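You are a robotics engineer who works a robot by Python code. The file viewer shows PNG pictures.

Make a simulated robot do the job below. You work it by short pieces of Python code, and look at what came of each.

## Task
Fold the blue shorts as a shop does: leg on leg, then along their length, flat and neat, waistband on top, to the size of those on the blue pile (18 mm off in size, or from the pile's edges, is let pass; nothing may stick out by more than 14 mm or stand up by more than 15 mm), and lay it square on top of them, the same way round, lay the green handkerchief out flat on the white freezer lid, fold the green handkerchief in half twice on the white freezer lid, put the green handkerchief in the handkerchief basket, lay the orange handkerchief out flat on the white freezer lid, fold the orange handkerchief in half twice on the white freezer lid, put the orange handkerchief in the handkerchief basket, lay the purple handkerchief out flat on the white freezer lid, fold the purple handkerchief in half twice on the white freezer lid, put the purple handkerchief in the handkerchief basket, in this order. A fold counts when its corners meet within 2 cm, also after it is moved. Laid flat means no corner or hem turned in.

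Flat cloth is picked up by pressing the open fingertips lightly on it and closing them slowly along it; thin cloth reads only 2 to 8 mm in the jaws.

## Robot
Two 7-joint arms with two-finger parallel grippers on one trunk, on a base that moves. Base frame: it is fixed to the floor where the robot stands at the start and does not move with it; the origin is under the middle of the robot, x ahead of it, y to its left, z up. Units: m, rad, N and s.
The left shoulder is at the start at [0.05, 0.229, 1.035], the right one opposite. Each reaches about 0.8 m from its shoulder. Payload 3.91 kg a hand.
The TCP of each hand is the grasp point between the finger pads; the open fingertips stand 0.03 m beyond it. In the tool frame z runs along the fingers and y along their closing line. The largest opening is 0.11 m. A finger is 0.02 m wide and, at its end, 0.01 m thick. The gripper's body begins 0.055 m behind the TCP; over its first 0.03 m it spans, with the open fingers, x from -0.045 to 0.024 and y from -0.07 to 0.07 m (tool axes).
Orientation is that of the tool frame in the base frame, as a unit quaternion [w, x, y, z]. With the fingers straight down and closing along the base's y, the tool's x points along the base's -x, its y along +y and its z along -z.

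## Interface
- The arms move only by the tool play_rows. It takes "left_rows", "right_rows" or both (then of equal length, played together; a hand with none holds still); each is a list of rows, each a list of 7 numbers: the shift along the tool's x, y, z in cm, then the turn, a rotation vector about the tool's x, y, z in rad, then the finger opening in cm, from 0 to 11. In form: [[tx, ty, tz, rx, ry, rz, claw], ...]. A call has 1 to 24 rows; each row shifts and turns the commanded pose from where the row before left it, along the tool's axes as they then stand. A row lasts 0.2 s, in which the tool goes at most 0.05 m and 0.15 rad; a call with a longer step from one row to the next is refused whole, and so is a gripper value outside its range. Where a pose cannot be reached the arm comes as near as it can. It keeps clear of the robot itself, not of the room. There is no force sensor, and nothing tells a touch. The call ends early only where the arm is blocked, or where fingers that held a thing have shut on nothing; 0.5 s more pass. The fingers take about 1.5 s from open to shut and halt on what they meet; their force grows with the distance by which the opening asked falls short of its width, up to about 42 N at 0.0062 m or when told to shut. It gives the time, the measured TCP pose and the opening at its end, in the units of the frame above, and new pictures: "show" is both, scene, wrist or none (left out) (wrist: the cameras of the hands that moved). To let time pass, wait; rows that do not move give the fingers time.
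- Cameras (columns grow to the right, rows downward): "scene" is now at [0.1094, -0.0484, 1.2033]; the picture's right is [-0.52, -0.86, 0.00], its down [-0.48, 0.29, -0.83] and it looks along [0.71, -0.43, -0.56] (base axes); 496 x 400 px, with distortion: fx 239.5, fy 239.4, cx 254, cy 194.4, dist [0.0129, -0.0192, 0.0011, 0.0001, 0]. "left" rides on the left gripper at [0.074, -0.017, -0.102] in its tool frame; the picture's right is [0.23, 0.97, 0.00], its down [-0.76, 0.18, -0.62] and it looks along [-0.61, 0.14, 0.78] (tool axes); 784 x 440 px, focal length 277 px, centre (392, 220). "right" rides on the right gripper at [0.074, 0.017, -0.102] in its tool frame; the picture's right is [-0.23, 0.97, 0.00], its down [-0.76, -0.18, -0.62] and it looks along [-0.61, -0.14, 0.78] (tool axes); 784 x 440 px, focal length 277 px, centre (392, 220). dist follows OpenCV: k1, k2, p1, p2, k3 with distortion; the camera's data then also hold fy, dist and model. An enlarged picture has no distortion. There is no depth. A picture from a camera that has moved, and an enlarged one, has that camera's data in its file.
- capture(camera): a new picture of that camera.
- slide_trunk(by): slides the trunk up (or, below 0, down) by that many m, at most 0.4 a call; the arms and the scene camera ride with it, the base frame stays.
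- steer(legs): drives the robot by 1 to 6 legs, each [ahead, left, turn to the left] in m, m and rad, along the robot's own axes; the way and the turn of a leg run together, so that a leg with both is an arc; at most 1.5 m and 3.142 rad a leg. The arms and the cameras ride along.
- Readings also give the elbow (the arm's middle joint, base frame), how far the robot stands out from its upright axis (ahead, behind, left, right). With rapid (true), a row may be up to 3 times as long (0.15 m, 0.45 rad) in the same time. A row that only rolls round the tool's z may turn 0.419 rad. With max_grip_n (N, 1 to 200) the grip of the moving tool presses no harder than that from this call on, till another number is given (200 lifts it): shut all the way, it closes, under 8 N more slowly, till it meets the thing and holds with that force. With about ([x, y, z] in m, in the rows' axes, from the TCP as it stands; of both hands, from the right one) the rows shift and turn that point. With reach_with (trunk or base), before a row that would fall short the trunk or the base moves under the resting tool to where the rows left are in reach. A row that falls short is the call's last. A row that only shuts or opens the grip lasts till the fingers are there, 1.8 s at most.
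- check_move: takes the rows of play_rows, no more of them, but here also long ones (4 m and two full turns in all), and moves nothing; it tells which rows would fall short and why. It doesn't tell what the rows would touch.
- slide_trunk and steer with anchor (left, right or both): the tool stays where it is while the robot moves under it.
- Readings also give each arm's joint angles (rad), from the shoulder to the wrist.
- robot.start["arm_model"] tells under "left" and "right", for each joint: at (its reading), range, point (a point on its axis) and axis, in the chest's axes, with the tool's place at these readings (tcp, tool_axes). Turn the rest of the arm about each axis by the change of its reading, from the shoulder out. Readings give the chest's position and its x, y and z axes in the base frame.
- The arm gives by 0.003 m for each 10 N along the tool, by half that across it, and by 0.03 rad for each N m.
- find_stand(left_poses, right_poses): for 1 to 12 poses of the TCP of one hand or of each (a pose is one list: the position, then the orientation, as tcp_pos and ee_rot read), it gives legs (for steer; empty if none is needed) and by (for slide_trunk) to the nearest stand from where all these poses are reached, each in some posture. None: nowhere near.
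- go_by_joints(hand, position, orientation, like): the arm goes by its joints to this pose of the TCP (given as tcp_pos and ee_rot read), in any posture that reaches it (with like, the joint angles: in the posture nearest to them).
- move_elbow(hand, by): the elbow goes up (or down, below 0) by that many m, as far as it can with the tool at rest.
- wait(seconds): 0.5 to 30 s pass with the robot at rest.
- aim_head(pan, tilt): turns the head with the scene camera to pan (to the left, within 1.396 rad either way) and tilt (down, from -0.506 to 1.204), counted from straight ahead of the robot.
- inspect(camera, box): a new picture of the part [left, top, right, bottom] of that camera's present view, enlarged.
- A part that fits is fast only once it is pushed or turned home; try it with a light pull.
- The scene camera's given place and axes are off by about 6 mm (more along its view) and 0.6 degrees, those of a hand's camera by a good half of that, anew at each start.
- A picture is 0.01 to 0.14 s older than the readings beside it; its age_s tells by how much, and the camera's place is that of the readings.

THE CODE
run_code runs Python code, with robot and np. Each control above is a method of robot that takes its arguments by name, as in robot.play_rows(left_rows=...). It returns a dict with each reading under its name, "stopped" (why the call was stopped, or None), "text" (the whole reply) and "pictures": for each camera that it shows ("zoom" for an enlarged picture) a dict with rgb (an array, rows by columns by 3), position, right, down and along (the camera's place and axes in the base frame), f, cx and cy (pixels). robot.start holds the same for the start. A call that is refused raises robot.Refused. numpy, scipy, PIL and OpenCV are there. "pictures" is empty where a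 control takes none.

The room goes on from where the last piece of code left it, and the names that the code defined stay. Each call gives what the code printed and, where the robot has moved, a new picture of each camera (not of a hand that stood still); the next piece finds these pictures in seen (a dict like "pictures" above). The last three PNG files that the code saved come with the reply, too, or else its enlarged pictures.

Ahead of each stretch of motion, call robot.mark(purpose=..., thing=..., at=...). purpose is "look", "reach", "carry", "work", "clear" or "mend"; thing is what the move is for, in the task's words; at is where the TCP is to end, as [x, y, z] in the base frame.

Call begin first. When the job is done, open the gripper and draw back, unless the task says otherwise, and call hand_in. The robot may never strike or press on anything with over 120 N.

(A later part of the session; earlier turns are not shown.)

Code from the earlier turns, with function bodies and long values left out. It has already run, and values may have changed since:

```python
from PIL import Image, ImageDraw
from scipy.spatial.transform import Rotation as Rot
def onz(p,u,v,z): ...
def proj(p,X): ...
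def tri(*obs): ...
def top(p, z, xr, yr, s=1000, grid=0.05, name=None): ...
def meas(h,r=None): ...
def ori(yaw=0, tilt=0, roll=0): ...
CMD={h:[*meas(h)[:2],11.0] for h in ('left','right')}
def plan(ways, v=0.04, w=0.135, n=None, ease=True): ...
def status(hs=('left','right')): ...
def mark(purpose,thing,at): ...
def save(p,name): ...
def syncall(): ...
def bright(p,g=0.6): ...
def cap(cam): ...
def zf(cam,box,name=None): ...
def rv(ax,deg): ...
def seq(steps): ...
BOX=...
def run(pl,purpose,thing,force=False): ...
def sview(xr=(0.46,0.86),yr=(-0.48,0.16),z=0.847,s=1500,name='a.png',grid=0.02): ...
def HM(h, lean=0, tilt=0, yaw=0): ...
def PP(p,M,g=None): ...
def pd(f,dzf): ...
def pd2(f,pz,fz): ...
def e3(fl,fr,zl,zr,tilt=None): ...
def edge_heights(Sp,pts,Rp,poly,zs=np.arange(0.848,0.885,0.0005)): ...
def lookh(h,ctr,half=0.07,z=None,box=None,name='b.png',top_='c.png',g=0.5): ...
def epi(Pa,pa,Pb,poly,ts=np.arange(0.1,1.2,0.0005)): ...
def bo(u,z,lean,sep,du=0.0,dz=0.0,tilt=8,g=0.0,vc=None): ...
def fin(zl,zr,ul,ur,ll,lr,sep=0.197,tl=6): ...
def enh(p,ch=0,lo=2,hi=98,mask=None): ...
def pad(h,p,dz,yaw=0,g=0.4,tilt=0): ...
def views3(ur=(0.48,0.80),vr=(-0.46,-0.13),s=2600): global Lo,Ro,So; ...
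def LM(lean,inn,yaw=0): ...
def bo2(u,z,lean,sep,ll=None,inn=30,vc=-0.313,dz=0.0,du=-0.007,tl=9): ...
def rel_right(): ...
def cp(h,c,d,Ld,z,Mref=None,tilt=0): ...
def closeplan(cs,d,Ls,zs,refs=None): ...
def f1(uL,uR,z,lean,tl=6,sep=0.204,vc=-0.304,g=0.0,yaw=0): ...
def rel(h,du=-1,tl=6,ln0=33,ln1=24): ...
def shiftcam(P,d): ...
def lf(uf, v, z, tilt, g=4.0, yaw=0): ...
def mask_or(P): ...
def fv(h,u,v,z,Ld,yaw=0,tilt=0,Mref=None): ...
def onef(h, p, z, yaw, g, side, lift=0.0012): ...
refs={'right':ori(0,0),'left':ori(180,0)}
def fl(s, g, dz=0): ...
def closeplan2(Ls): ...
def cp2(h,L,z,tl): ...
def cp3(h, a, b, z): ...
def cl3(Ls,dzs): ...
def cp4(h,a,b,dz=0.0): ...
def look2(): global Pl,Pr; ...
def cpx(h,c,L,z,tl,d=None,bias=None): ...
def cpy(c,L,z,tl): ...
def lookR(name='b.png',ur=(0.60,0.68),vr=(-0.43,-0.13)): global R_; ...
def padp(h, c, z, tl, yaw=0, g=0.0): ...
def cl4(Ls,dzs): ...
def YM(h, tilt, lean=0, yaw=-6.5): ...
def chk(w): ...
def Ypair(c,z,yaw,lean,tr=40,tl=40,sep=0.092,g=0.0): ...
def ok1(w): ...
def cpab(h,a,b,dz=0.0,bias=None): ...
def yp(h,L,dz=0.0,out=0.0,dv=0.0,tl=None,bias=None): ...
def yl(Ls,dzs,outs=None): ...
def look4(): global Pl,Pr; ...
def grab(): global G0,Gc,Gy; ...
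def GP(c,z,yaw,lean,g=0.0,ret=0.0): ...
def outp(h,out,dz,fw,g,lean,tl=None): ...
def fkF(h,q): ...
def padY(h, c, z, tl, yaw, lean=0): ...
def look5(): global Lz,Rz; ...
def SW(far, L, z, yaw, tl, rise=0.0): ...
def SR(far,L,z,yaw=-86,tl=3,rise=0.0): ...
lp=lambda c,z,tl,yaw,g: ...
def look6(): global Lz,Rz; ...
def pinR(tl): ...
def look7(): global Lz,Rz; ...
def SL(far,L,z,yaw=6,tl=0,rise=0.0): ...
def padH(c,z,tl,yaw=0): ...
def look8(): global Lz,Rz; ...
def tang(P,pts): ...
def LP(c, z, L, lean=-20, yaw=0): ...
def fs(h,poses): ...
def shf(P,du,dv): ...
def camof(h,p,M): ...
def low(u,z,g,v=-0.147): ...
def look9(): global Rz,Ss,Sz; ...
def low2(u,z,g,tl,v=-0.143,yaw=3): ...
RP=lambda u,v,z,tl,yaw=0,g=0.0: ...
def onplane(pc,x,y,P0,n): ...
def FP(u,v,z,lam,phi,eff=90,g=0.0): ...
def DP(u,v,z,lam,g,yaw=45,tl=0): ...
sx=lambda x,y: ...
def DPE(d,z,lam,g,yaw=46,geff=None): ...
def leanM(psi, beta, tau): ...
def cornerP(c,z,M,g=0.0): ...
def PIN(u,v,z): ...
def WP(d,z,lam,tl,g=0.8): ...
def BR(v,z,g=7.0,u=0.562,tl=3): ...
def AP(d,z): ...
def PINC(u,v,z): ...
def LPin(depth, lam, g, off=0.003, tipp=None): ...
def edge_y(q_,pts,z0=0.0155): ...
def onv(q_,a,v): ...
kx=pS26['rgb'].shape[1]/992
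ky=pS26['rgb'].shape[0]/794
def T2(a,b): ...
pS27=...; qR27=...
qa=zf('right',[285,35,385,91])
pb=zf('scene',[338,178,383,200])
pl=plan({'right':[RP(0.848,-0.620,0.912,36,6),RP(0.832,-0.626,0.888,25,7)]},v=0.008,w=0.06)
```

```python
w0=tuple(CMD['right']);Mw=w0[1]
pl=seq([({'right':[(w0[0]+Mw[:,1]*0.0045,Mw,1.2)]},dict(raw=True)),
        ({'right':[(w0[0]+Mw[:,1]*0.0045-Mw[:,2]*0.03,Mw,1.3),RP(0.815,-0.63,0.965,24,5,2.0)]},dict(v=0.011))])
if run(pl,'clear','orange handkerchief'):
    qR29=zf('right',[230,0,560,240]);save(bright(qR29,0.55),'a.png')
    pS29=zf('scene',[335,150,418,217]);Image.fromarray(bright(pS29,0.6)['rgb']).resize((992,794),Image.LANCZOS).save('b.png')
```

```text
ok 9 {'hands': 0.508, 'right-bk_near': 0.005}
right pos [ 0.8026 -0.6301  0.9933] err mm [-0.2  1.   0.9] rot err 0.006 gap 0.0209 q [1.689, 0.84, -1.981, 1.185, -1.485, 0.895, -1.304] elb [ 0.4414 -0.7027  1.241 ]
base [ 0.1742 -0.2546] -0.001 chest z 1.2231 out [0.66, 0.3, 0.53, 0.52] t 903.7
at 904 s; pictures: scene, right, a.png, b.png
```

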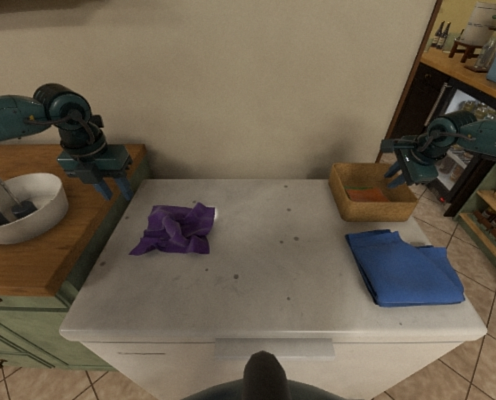

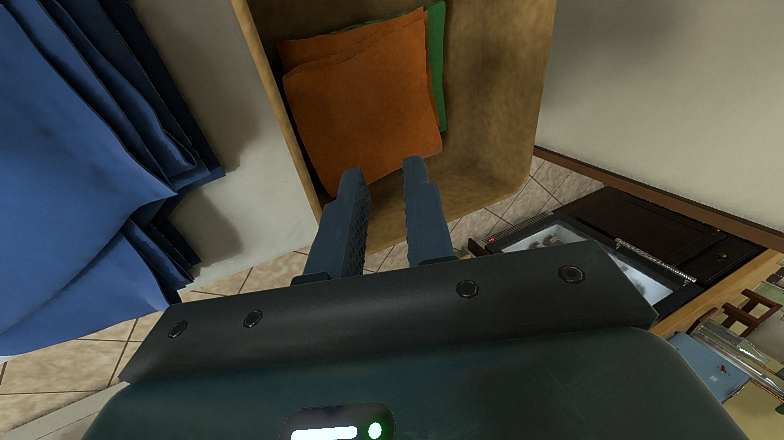

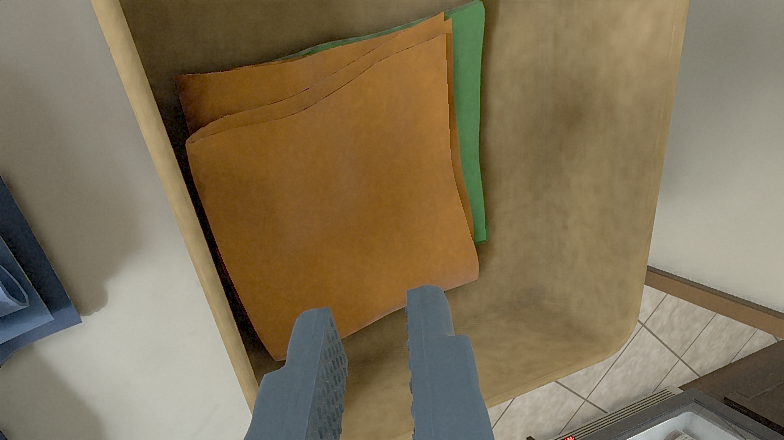

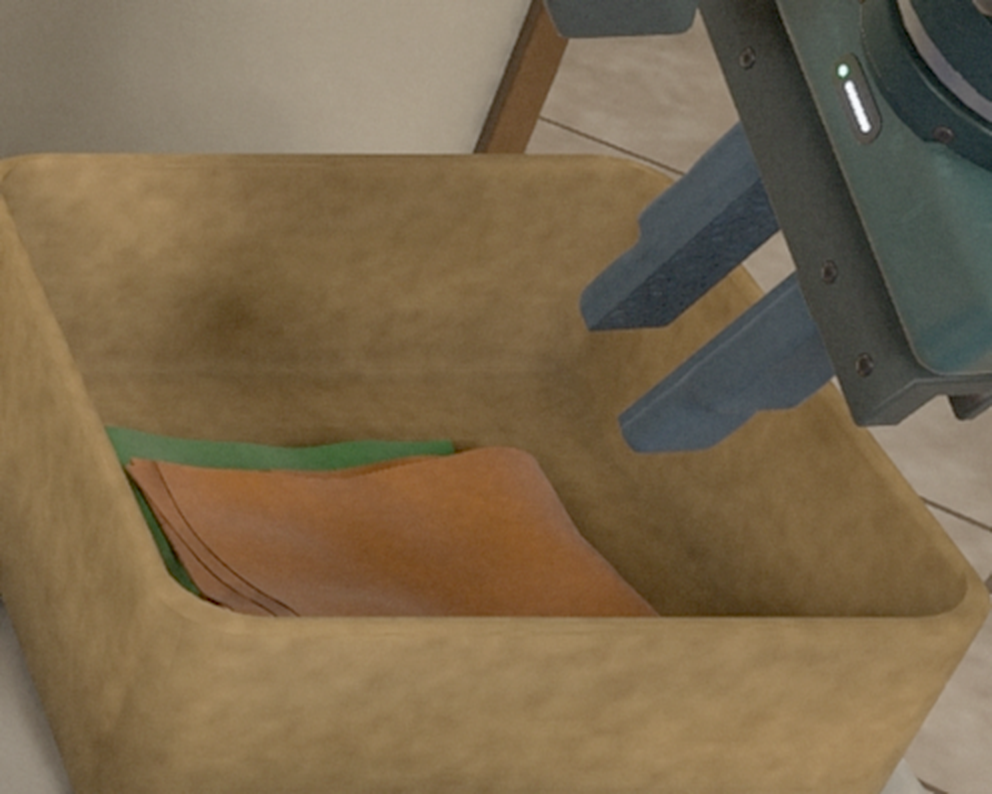

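```python
qa=zf('right',[385,0,465,45]);save(bright(qa,0.55),'a.png')
qb=zf('right',[255,25,365,87]);save(bright(qb,0.45),'b.png')
qc=zf('right',[400,105,480,150]);save(bright(qc,0.5),'c.png')
def T3(a,b,qq_=None):
    X,e=tri((pS29,a[0]*kx,a[1]*ky),(qq_ or qR29,*b));return np.round(X,4),e[0]
print(T3((133,459),(444,12)),T3((157,461),(446,33)),T3((454,442),(486,240)),T3((515,448),(479,280)))
print([np.round(onz(qR29,*a,z),3) for a,z in [((178,76),0.862),((186,143),0.866),((186,143),0.875),((277,360),0.862)]])
```

```text
(array([ 0.8956, -0.559 ,  0.8751]), 0.0009) (array([ 0.8962, -0.5659,  0.874 ]), 0.0012) (array([ 0.9188, -0.6607,  0.8616]), 0.0022) (array([ 0.9143, -0.6793,  0.8621]), 0.0005)
[array([ 0.793, -0.562,  0.862]), array([ 0.787, -0.583,  0.866]), array([ 0.787, -0.582,  0.875]), array([ 0.794, -0.686,  0.862])]
at 904 s; pictures: a.png, b.png, c.png
```

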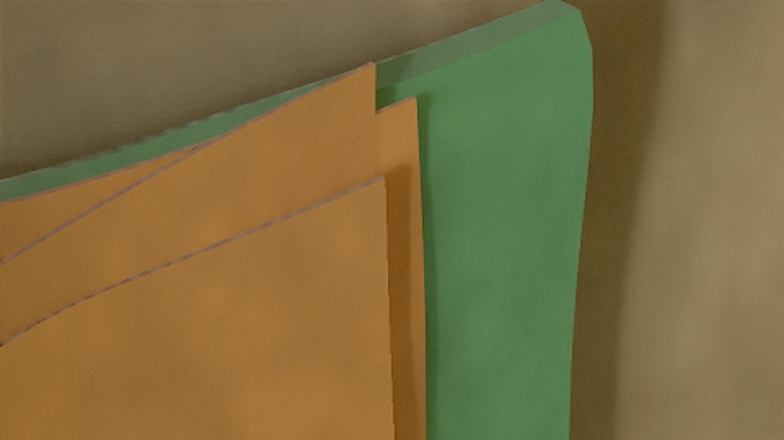

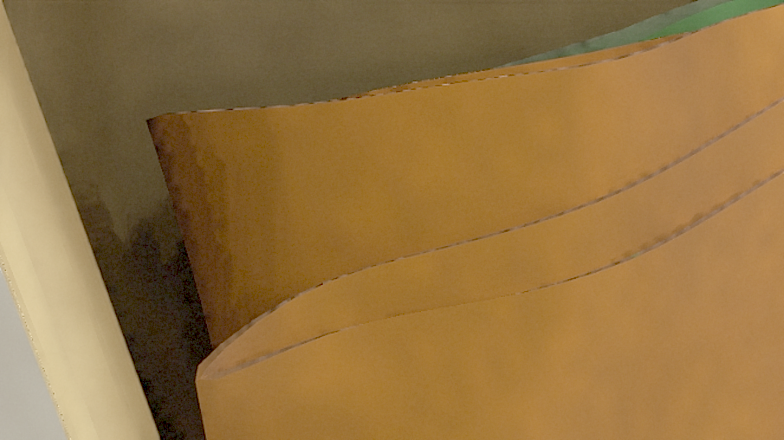

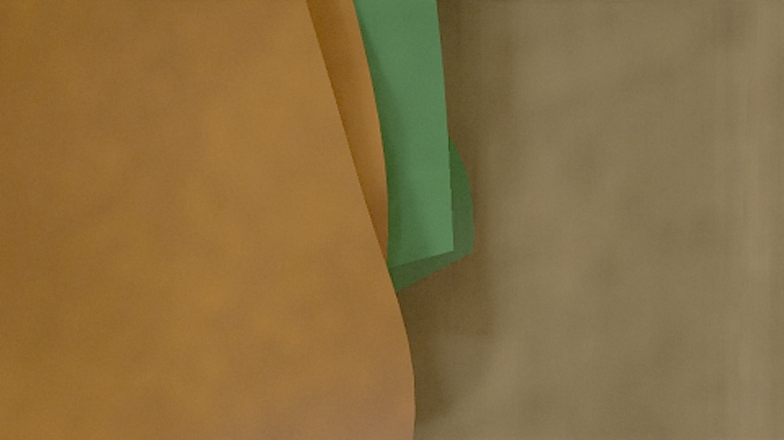

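```python
ims=[]
for i in range(8):
    z=zf('scene',[310,158,393,225]);ims.append(z['rgb'].astype(float))
A=np.mean(ims,0);uv=proj(z,[[0.885,-0.562,0.872]])[0].astype(int);print(uv)
B=A[uv[1]-35:uv[1]+55,uv[0]-35:uv[0]+75]
Image.fromarray(np.clip(255*(B/B.max())**0.8,0,255).astype(np.uint8)).resize((1100,900),Image.LANCZOS).save('a.png')
p=sview((0.62,0.90),(-0.18,0.12),z=0.85,s=3300,name='b.png')
save(bright(cap('left'),0.6),'c.png')
```

```text
[221 195]
at 904 s; pictures: a.png, b.png, c.png
```

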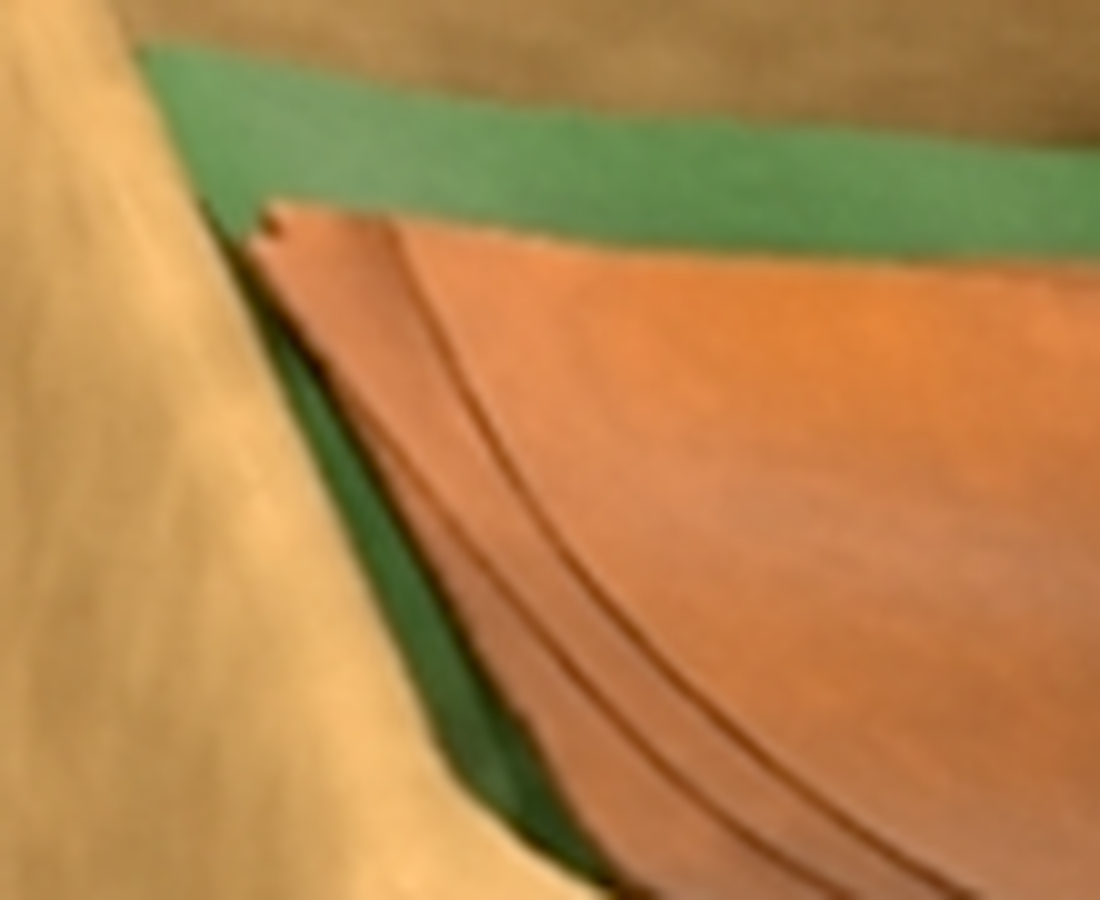

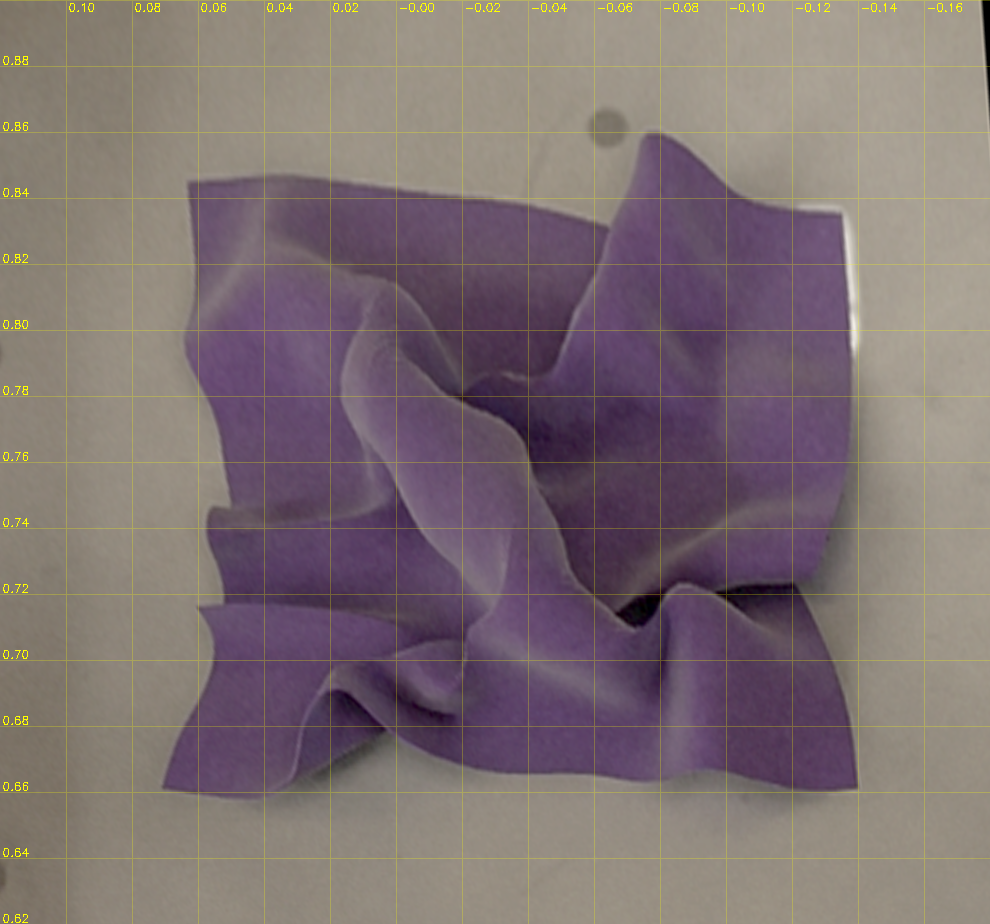

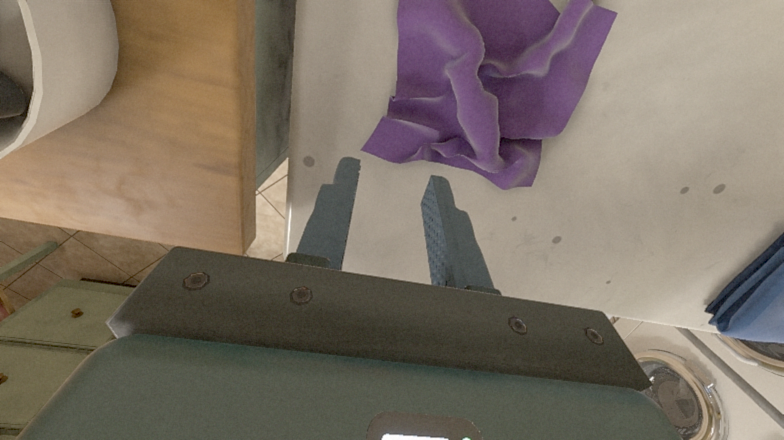

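```python
mark('reach','purple handkerchief',(0.68,-0.13,0.88))
last=robot.steer(legs=[[0,0.19,0]],anchor='left');print(last['stopped']);syncall();status()
print(refs)
```

```text
None
left pos [0.7017 0.049  1.0508] err mm [0. 0. 0.] rot err 0.0 gap 0.036 q [1.808, 0.48, -1.857, 1.536, -1.468, 1.337, 1.031] elb [0.5024 0.2899 1.284 ]
right pos [ 0.8033 -0.4389  0.9935] err mm [0. 0. 0.] rot err 0.0 gap 0.0209 q [1.691, 0.84, -1.981, 1.187, -1.485, 0.897, -1.304] elb [ 0.4425 -0.5117  1.2409]
base [ 0.1724 -0.0637] -0.002 chest z 1.2221 out [0.66, 0.3, 0.42, 0.52] t 908.1
{'right': array([[ 1.,  0.,  0.],
       [ 0., -1.,  0.],
       [ 0.,  0., -1.]]), 'left': array([[-1.,  0.,  0.],
       [ 0.,  1.,  0.],
       [ 0.,  0., -1.]])}
at 908 s; pictures: scene, right
```

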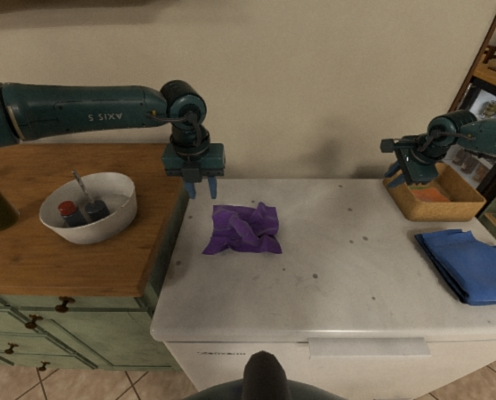

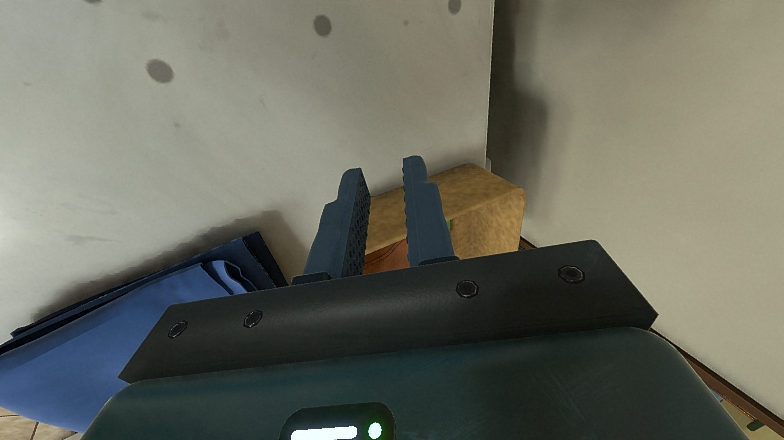

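```python
BOX.pop('purple',None)
def PL(u,v,z,lean=0,inn=0,yaw=0): 
    M=LM(lean,inn,yaw);return PP((u,v,z+0.008*abs(np.sin(np.radians(lean)))+0.006*abs(np.sin(np.radians(inn)))),M,0.0)
def PR(u,v,z,lean=0,tl=0,yaw=0):
    M=HM('right',lean,tl,yaw);return PP((u,v,z+0.006*abs(np.sin(np.radians(lean)))+0.008*abs(np.sin(np.radians(tl)))),M,0.0)
pl=plan({'right':[PP((0.76,-0.30,0.95),HM('right',14,0,3),1.0),PR(0.685,-0.145,0.895,3),PR(0.676,-0.124,0.868,2)],
         'left':[PP((0.695,0.052,0.98),LM(6,0),2.2),PP((0.68,0.057,0.91),LM(3,0),0.4),PL(0.676,0.058,0.877,2)]},v=0.035)
if run(pl,'reach','purple handkerchief'):
    top(bright(cap('right'),0.6),0.845,(0.62,0.76),(-0.19,-0.05),s=5000,grid=0.01,name='a.png')
    top(bright(cap('left'),0.6),0.854,(0.62,0.76),(-0.02,0.12),s=5000,grid=0.01,name='b.png')
```

```text
ok 11 {'hands': 0.013}
right pos [ 0.6743 -0.1237  0.8984] err mm [-0.7  0.3  0.2] rot err 0.003 gap 0.0 q [1.576, 0.262, -2.021, 1.389, -1.515, 1.117, -0.452] elb [ 0.5273 -0.3572  1.2149]
left pos [0.6752 0.0579 0.9072] err mm [ 0.2 -0.1 -0.1] rot err 0.004 gap 0.0 q [1.557, 0.468, -1.955, 1.504, -1.592, 1.162, 1.052] elb [0.5106 0.2875 1.2111]
base [ 0.1724 -0.0638] -0.002 chest z 1.2217 out [0.6, 0.3, 0.42, 0.36] t 910.9
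at 911 s; pictures: scene, right, left, a.png, b.png
```

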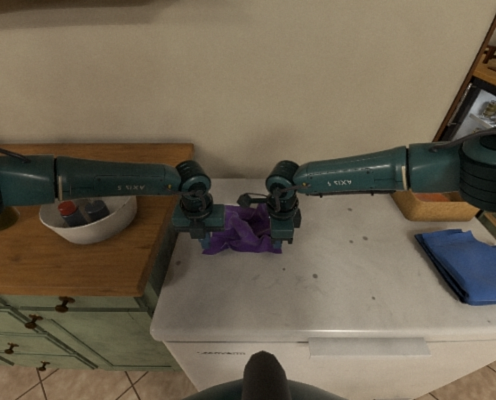

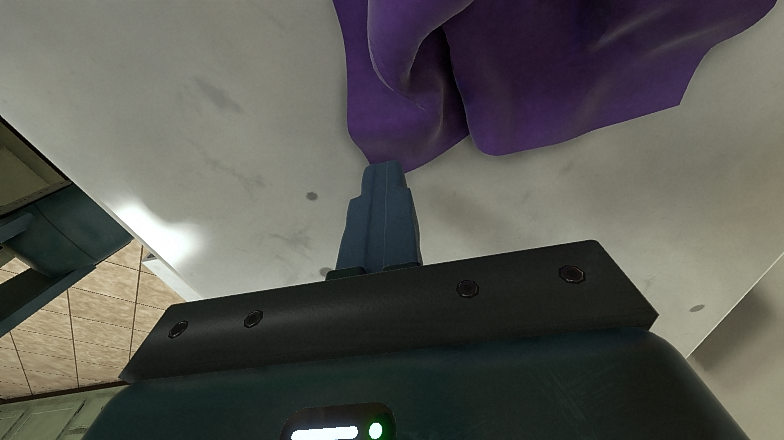

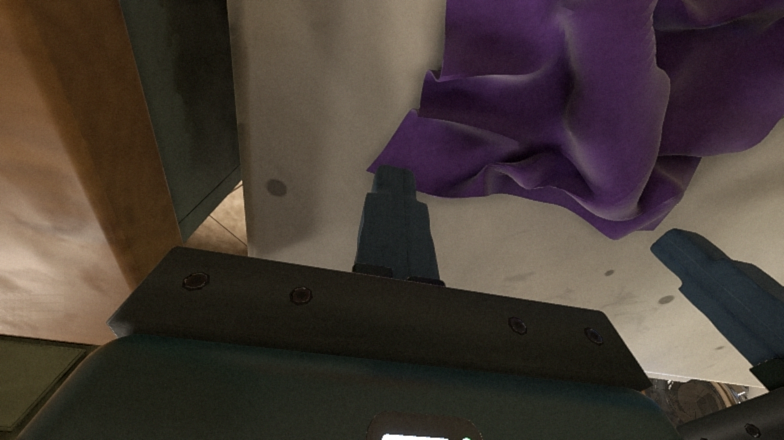

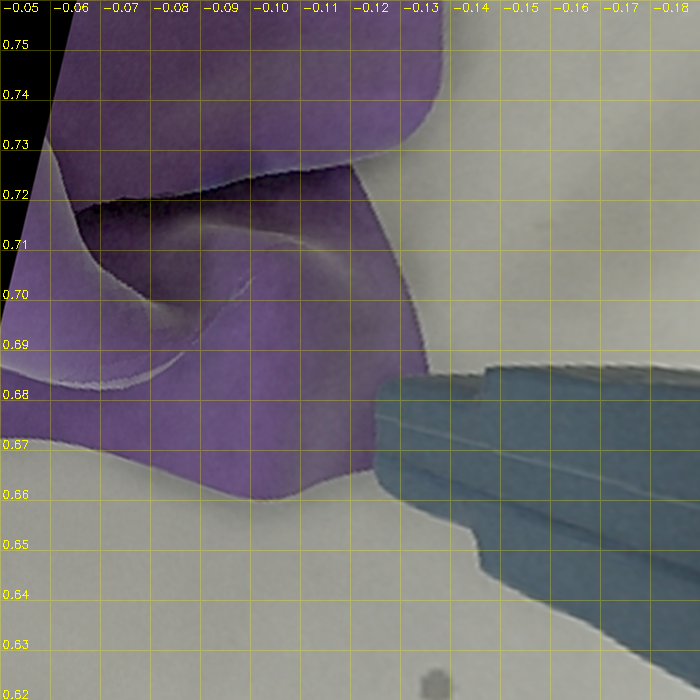

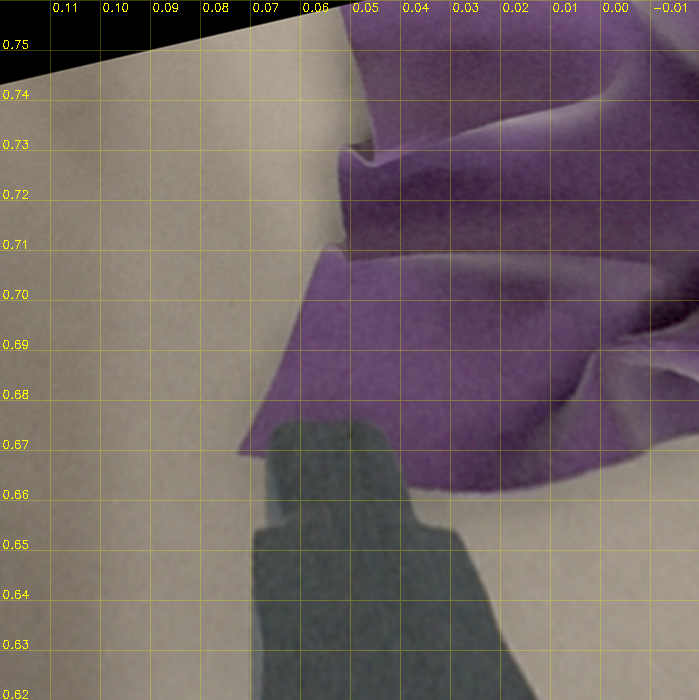

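```python
pl=plan({'right':[PR(0.679,-0.1255,0.852,1),PR(0.679,-0.1255,0.842,0)],'left':[PL(0.678,0.058,0.861,1),PL(0.678,0.058,0.851,0)]},v=0.007)
run(pl,'work','purple handkerchief')
```

```text
ok 4 {'hands': 0.013}
right pos [ 0.6789 -0.1248  0.8755] err mm [-0.1  0.7  3.5] rot err 0.003 gap 0.0 q [1.515, 0.234, -2.019, 1.292, -1.492, 1.114, -0.52] elb [ 0.5273 -0.3488  1.1959]
left pos [0.6783 0.0579 0.8841] err mm [ 0.3 -0.1  3.1] rot err 0.003 gap 0.0 q [1.501, 0.435, -1.953, 1.415, -1.571, 1.154, 0.998] elb [0.5132 0.2776 1.195 ]
base [ 0.1724 -0.0638] -0.002 chest z 1.2221 out [0.6, 0.3, 0.42, 0.36] t 912.2
at 912 s; pictures: scene, right, left
```

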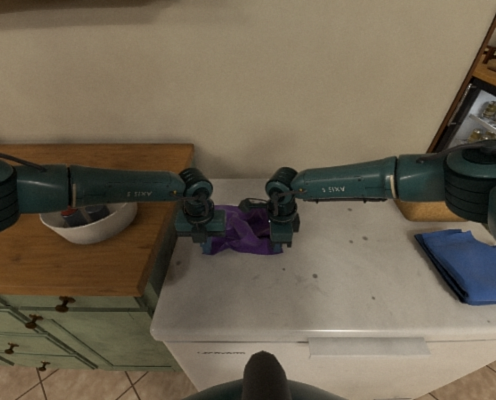

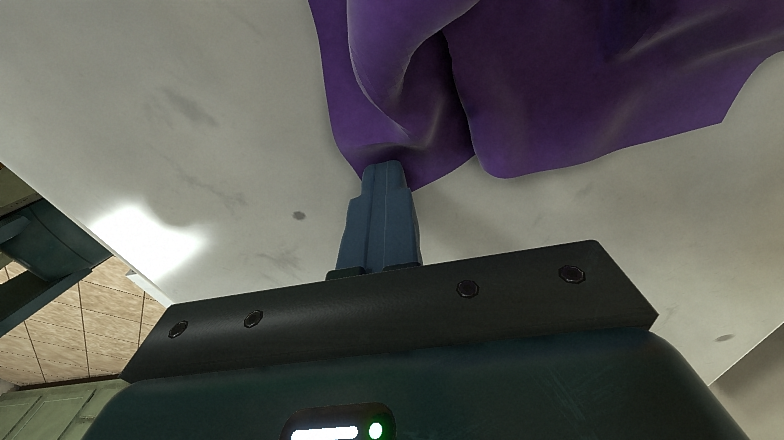

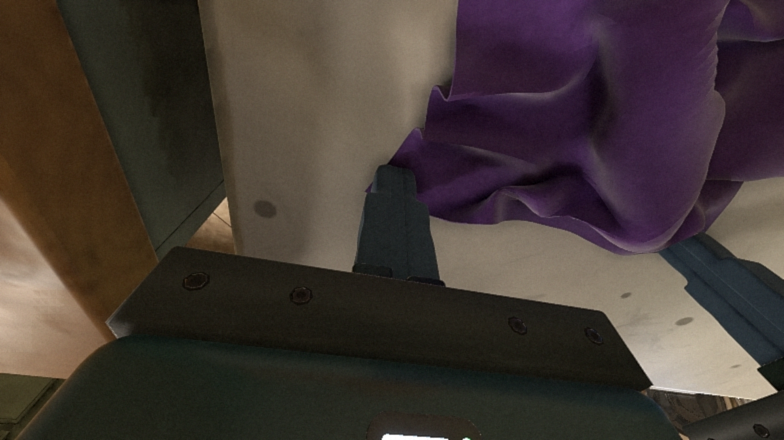

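```python
pl=plan({'right':[PR(0.645,-0.152,0.8437,0,0,-8),PR(0.60,-0.158,0.844,0,0,-10),PR(0.519,-0.158,0.8445,0,0,-10)],
         'left':[PL(0.645,0.058,0.852,0,0,9),PL(0.60,0.057,0.852,0,0,12),PL(0.519,0.057,0.852,0,0,12)]},v=0.013,w=0.06)
run(pl,'work','purple handkerchief')
p=sview((0.47,0.78),(-0.22,0.12),z=0.85,s=2800,name='a.png')
```

```text
ok 14 {'hands': 0.018}
right pos [ 0.5199 -0.157   0.8767] err mm [0.9 1.  2.2] rot err 0.005 gap 0.0 q [1.618, 0.449, -2.171, 2.007, -1.796, 1.026, 0.208] elb [ 0.5096 -0.4132  1.225 ]
left pos [0.5193 0.0568 0.8834] err mm [ 0.3 -0.2  1.4] rot err 0.003 gap 0.0 q [1.552, 0.599, -2.082, 2.065, -1.854, 1.124, 1.749] elb [0.4914 0.3241 1.2079]
base [ 0.1724 -0.0638] -0.002 chest z 1.2223 out [0.44, 0.3, 0.46, 0.42] t 915.4
at 915 s; pictures: scene, right, left, a.png
```

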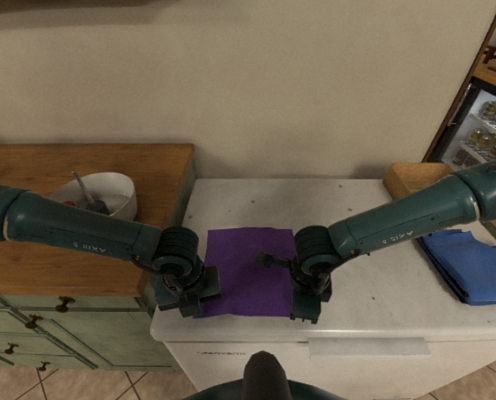

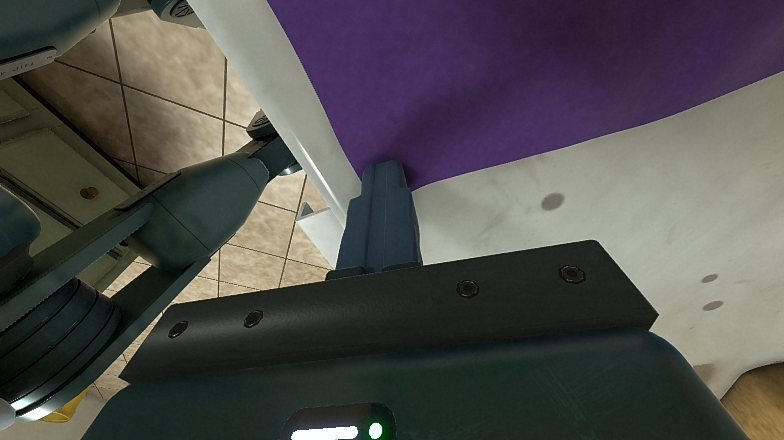

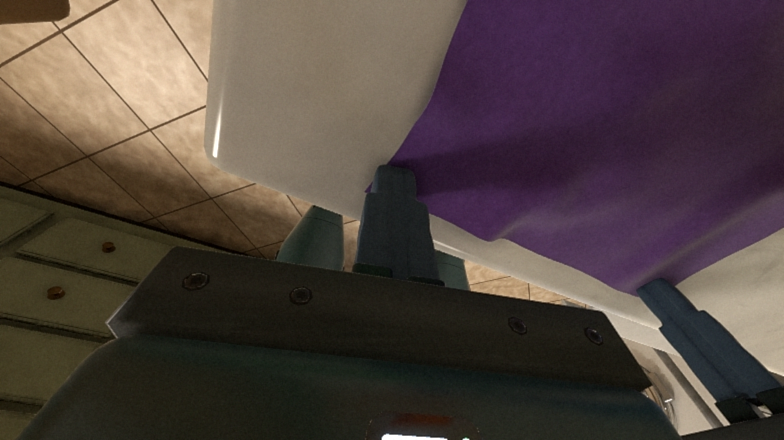

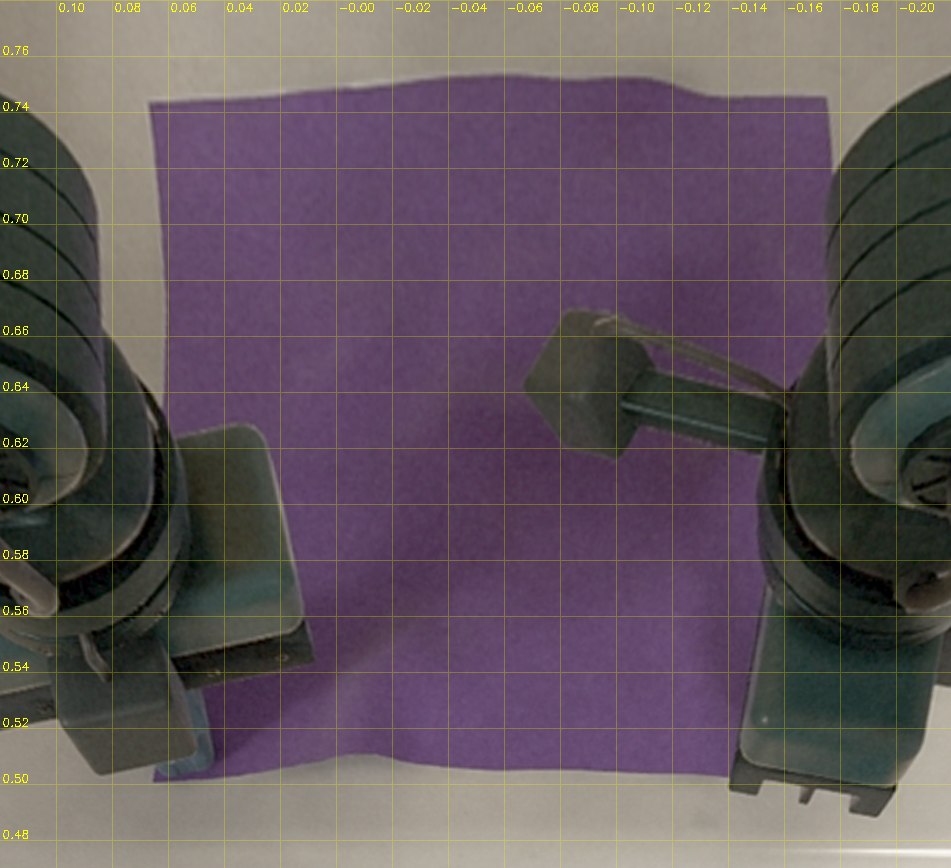

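```python
def VM(lean=0,tl=0,yaw=0): return rv([0,0,1],yaw)@rv([1,0,0],-lean)@rv([0,1,0],-tl)@ori(0,0)   # lean>0: tips point right; tl>0: tips point forward
def VPz(u,v,z,g,lean=0,tl=0,yaw=0): return PP((u,v,z),VM(lean,tl,yaw),g)
pl=plan({'right':[PR(0.519,-0.158,0.862,0,0,-10),PP((0.52,-0.14,0.89),HM('right',0,0,-45),2.0),VPz(0.523,-0.058,0.895,5.2)],
         'left':[PL(0.519,0.057,0.87,0,0,12),PP((0.62,0.045,0.905),LM(2,0,6),2.0),VPz(0.722,-0.055,0.904,5.2,0,5)]},v=0.03,w=0.135)
if run(pl,'reach','purple handkerchief'):
    Rr=cap('right');Ll=cap('left')
    top(bright(Rr,0.6),0.846,(0.47,0.60),(-0.21,0.10),s=4000,grid=0.01,name='a.png')
    top(bright(Ll,0.6),0.854,(0.62,0.78),(-0.21,0.10),s=4000,grid=0.01,name='b.png')
    p=sview((0.47,0.78),(-0.22,0.12),z=0.847,s=2800,name='c.png')
```

```text
ok 12 {'hands': 0.028}
right pos [ 0.5241 -0.0582  0.9255] err mm [ 1.1 -0.2  0.5] rot err 0.005 gap 0.0516 q [1.611, 0.201, -1.958, 1.862, -1.644, 1.197, 1.658] elb [ 0.5297 -0.337   1.2271]
left pos [ 0.7193 -0.0554  0.9341] err mm [-0.1 -0.4  0.2] rot err 0.003 gap 0.0516 q [1.555, 0.106, -1.897, 1.136, -1.52, 1.222, 1.038] elb [0.5351 0.1784 1.2108]
base [ 0.1724 -0.0638] -0.002 chest z 1.2219 out [0.64, 0.3, 0.32, 0.33] t 918.9
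at 919 s; pictures: scene, right, left, a.png, b.png, c.png
```

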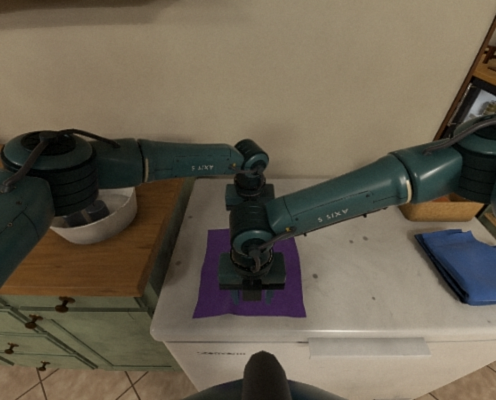

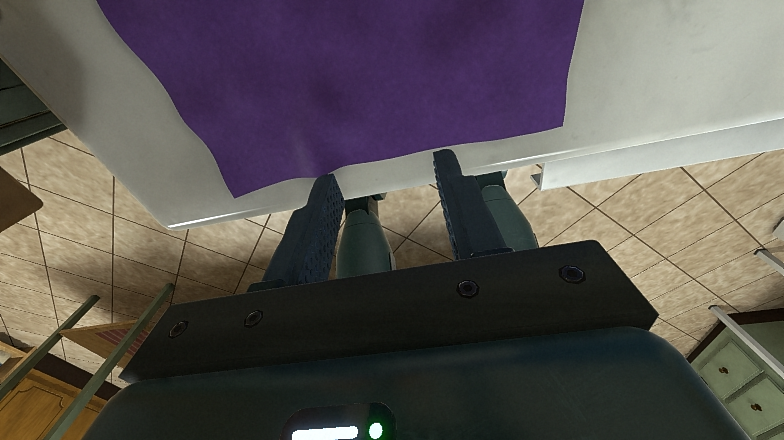

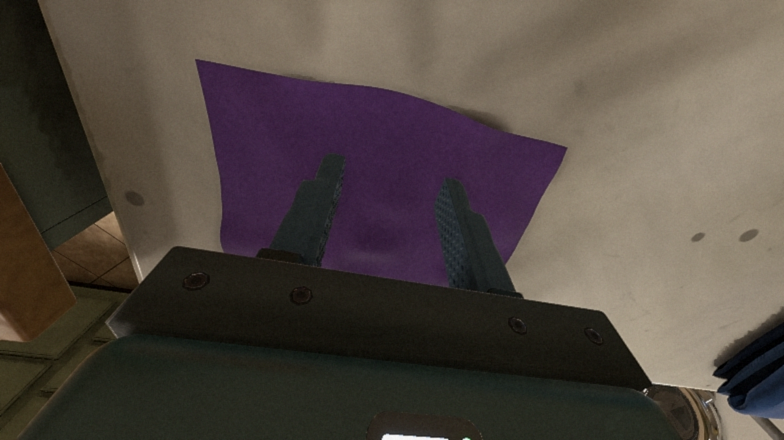

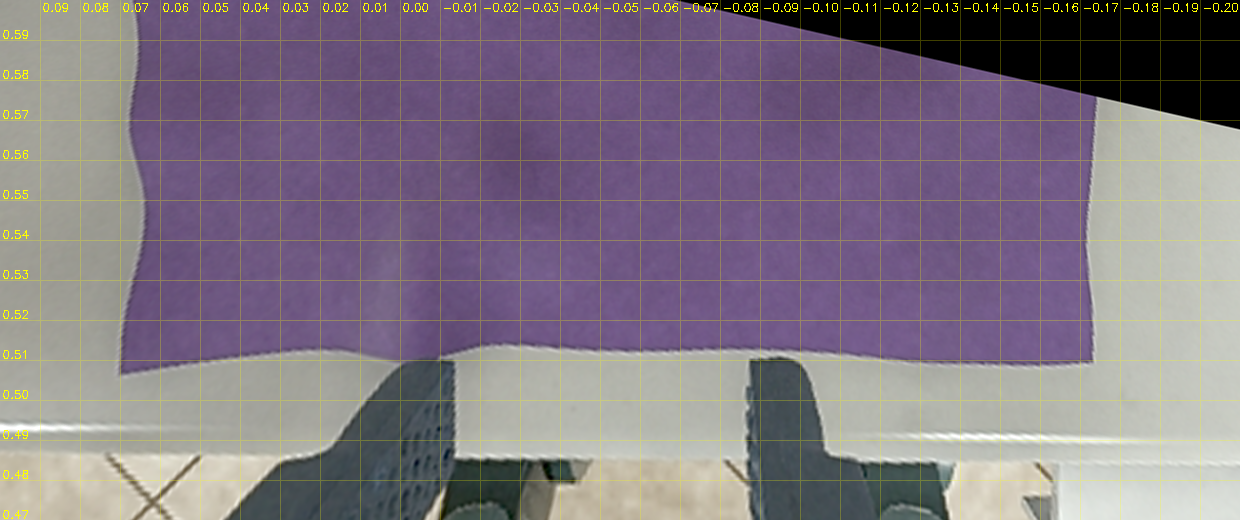

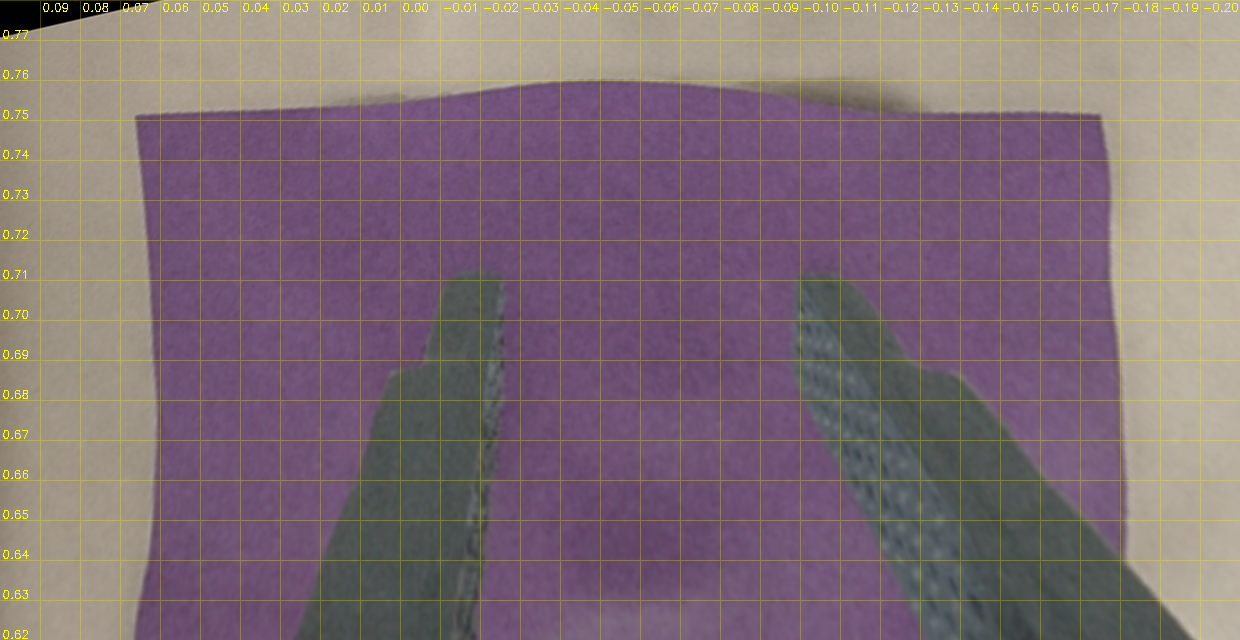

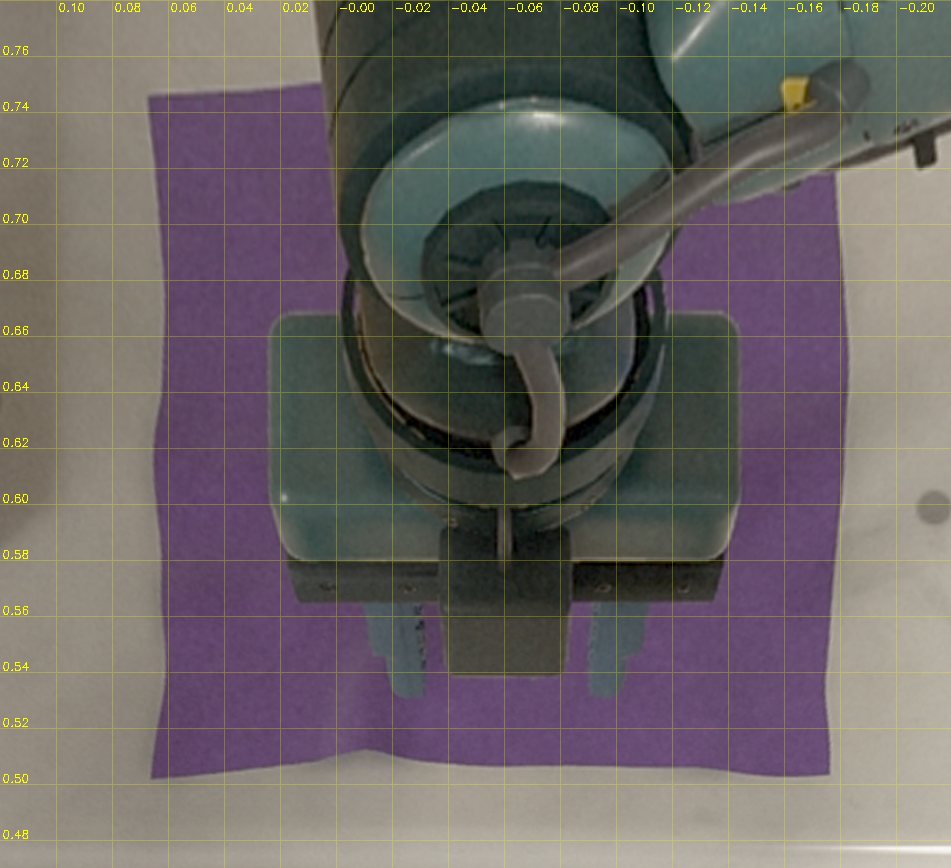

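```python
PC={'right':np.array([0.531,-0.054]),'left':np.array([0.738,-0.0585])};PZ={'right':0.843,'left':0.8515};PT={'right':0,'left':7}
def CPp(h,L,dz=0.0): return VPz(*PC[h],PZ[h]+dz,max(0,(L-0.01)*100),0,PT[h])
pl=plan({h:[CPp(h,0.062,0.014),CPp(h,0.062,0.0)] for h in PC},v=0.009)
if run(pl,'work','purple handkerchief'):
    for h in PC:
        p_,M_,g_=meas(h);print(h,'roll err',np.round(Rot.from_matrix(CMD[h][1].T@M_).as_rotvec(),4))
    pl={h:[CPp(h,L) for L in (0.057,0.052,0.047,0.043)] for h in PC}
    run(pl,'work','purple handkerchief')
    Rr=cap('right');Ll=cap('left')
    top(bright(Rr,0.6),0.846,(0.47,0.60),(-0.21,0.10),s=4000,grid=0.01,name='a.png')
    top(bright(Ll,0.6),0.854,(0.62,0.78),(-0.21,0.10),s=4000,grid=0.01,name='b.png')
```

```text
ok 7 {'hands': 0.041}
right pos [ 0.5316 -0.0543  0.8765] err mm [ 0.6 -0.3  3.5] rot err 0.004 gap 0.0516 q [1.51, 0.161, -2.016, 1.754, -1.723, 1.138, 1.641] elb [ 0.531  -0.325   1.1951]
left pos [ 0.7347 -0.0593  0.8851] err mm [ 0.4 -0.8  3.8] rot err 0.006 gap 0.0516 q [1.452, 0.042, -1.929, 0.984, -1.576, 1.129, 0.991] elb [0.5325 0.1585 1.179 ]
base [ 0.1724 -0.0638] -0.002 chest z 1.2226 out [0.65, 0.3, 0.3, 0.32] t 920.7
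right roll err [-0.002   0.0003  0.0035]
left roll err [-0.0052  0.0025 -0.0001]
ok 4 {'hands': 0.043}
right pos [ 0.5318 -0.0541  0.8766] err mm [ 0.8 -0.1  3.6] rot err 0.004 gap 0.0307 q [1.511, 0.161, -2.016, 1.756, -1.724, 1.138, 1.642] elb [ 0.5313 -0.3262  1.1951]
left pos [ 0.7349 -0.0593  0.8851] err mm [ 0.6 -0.8  3.8] rot err 0.002 gap 0.0316 q [1.454, 0.038, -1.93, 0.983, -1.576, 1.133, 0.993] elb [0.5328 0.1575 1.179 ]
base [ 0.1724 -0.0638] -0.002 chest z 1.2222 out [0.65, 0.3, 0.3, 0.32] t 923.0
at 923 s; pictures: scene, right, left, a.png, b.png
```

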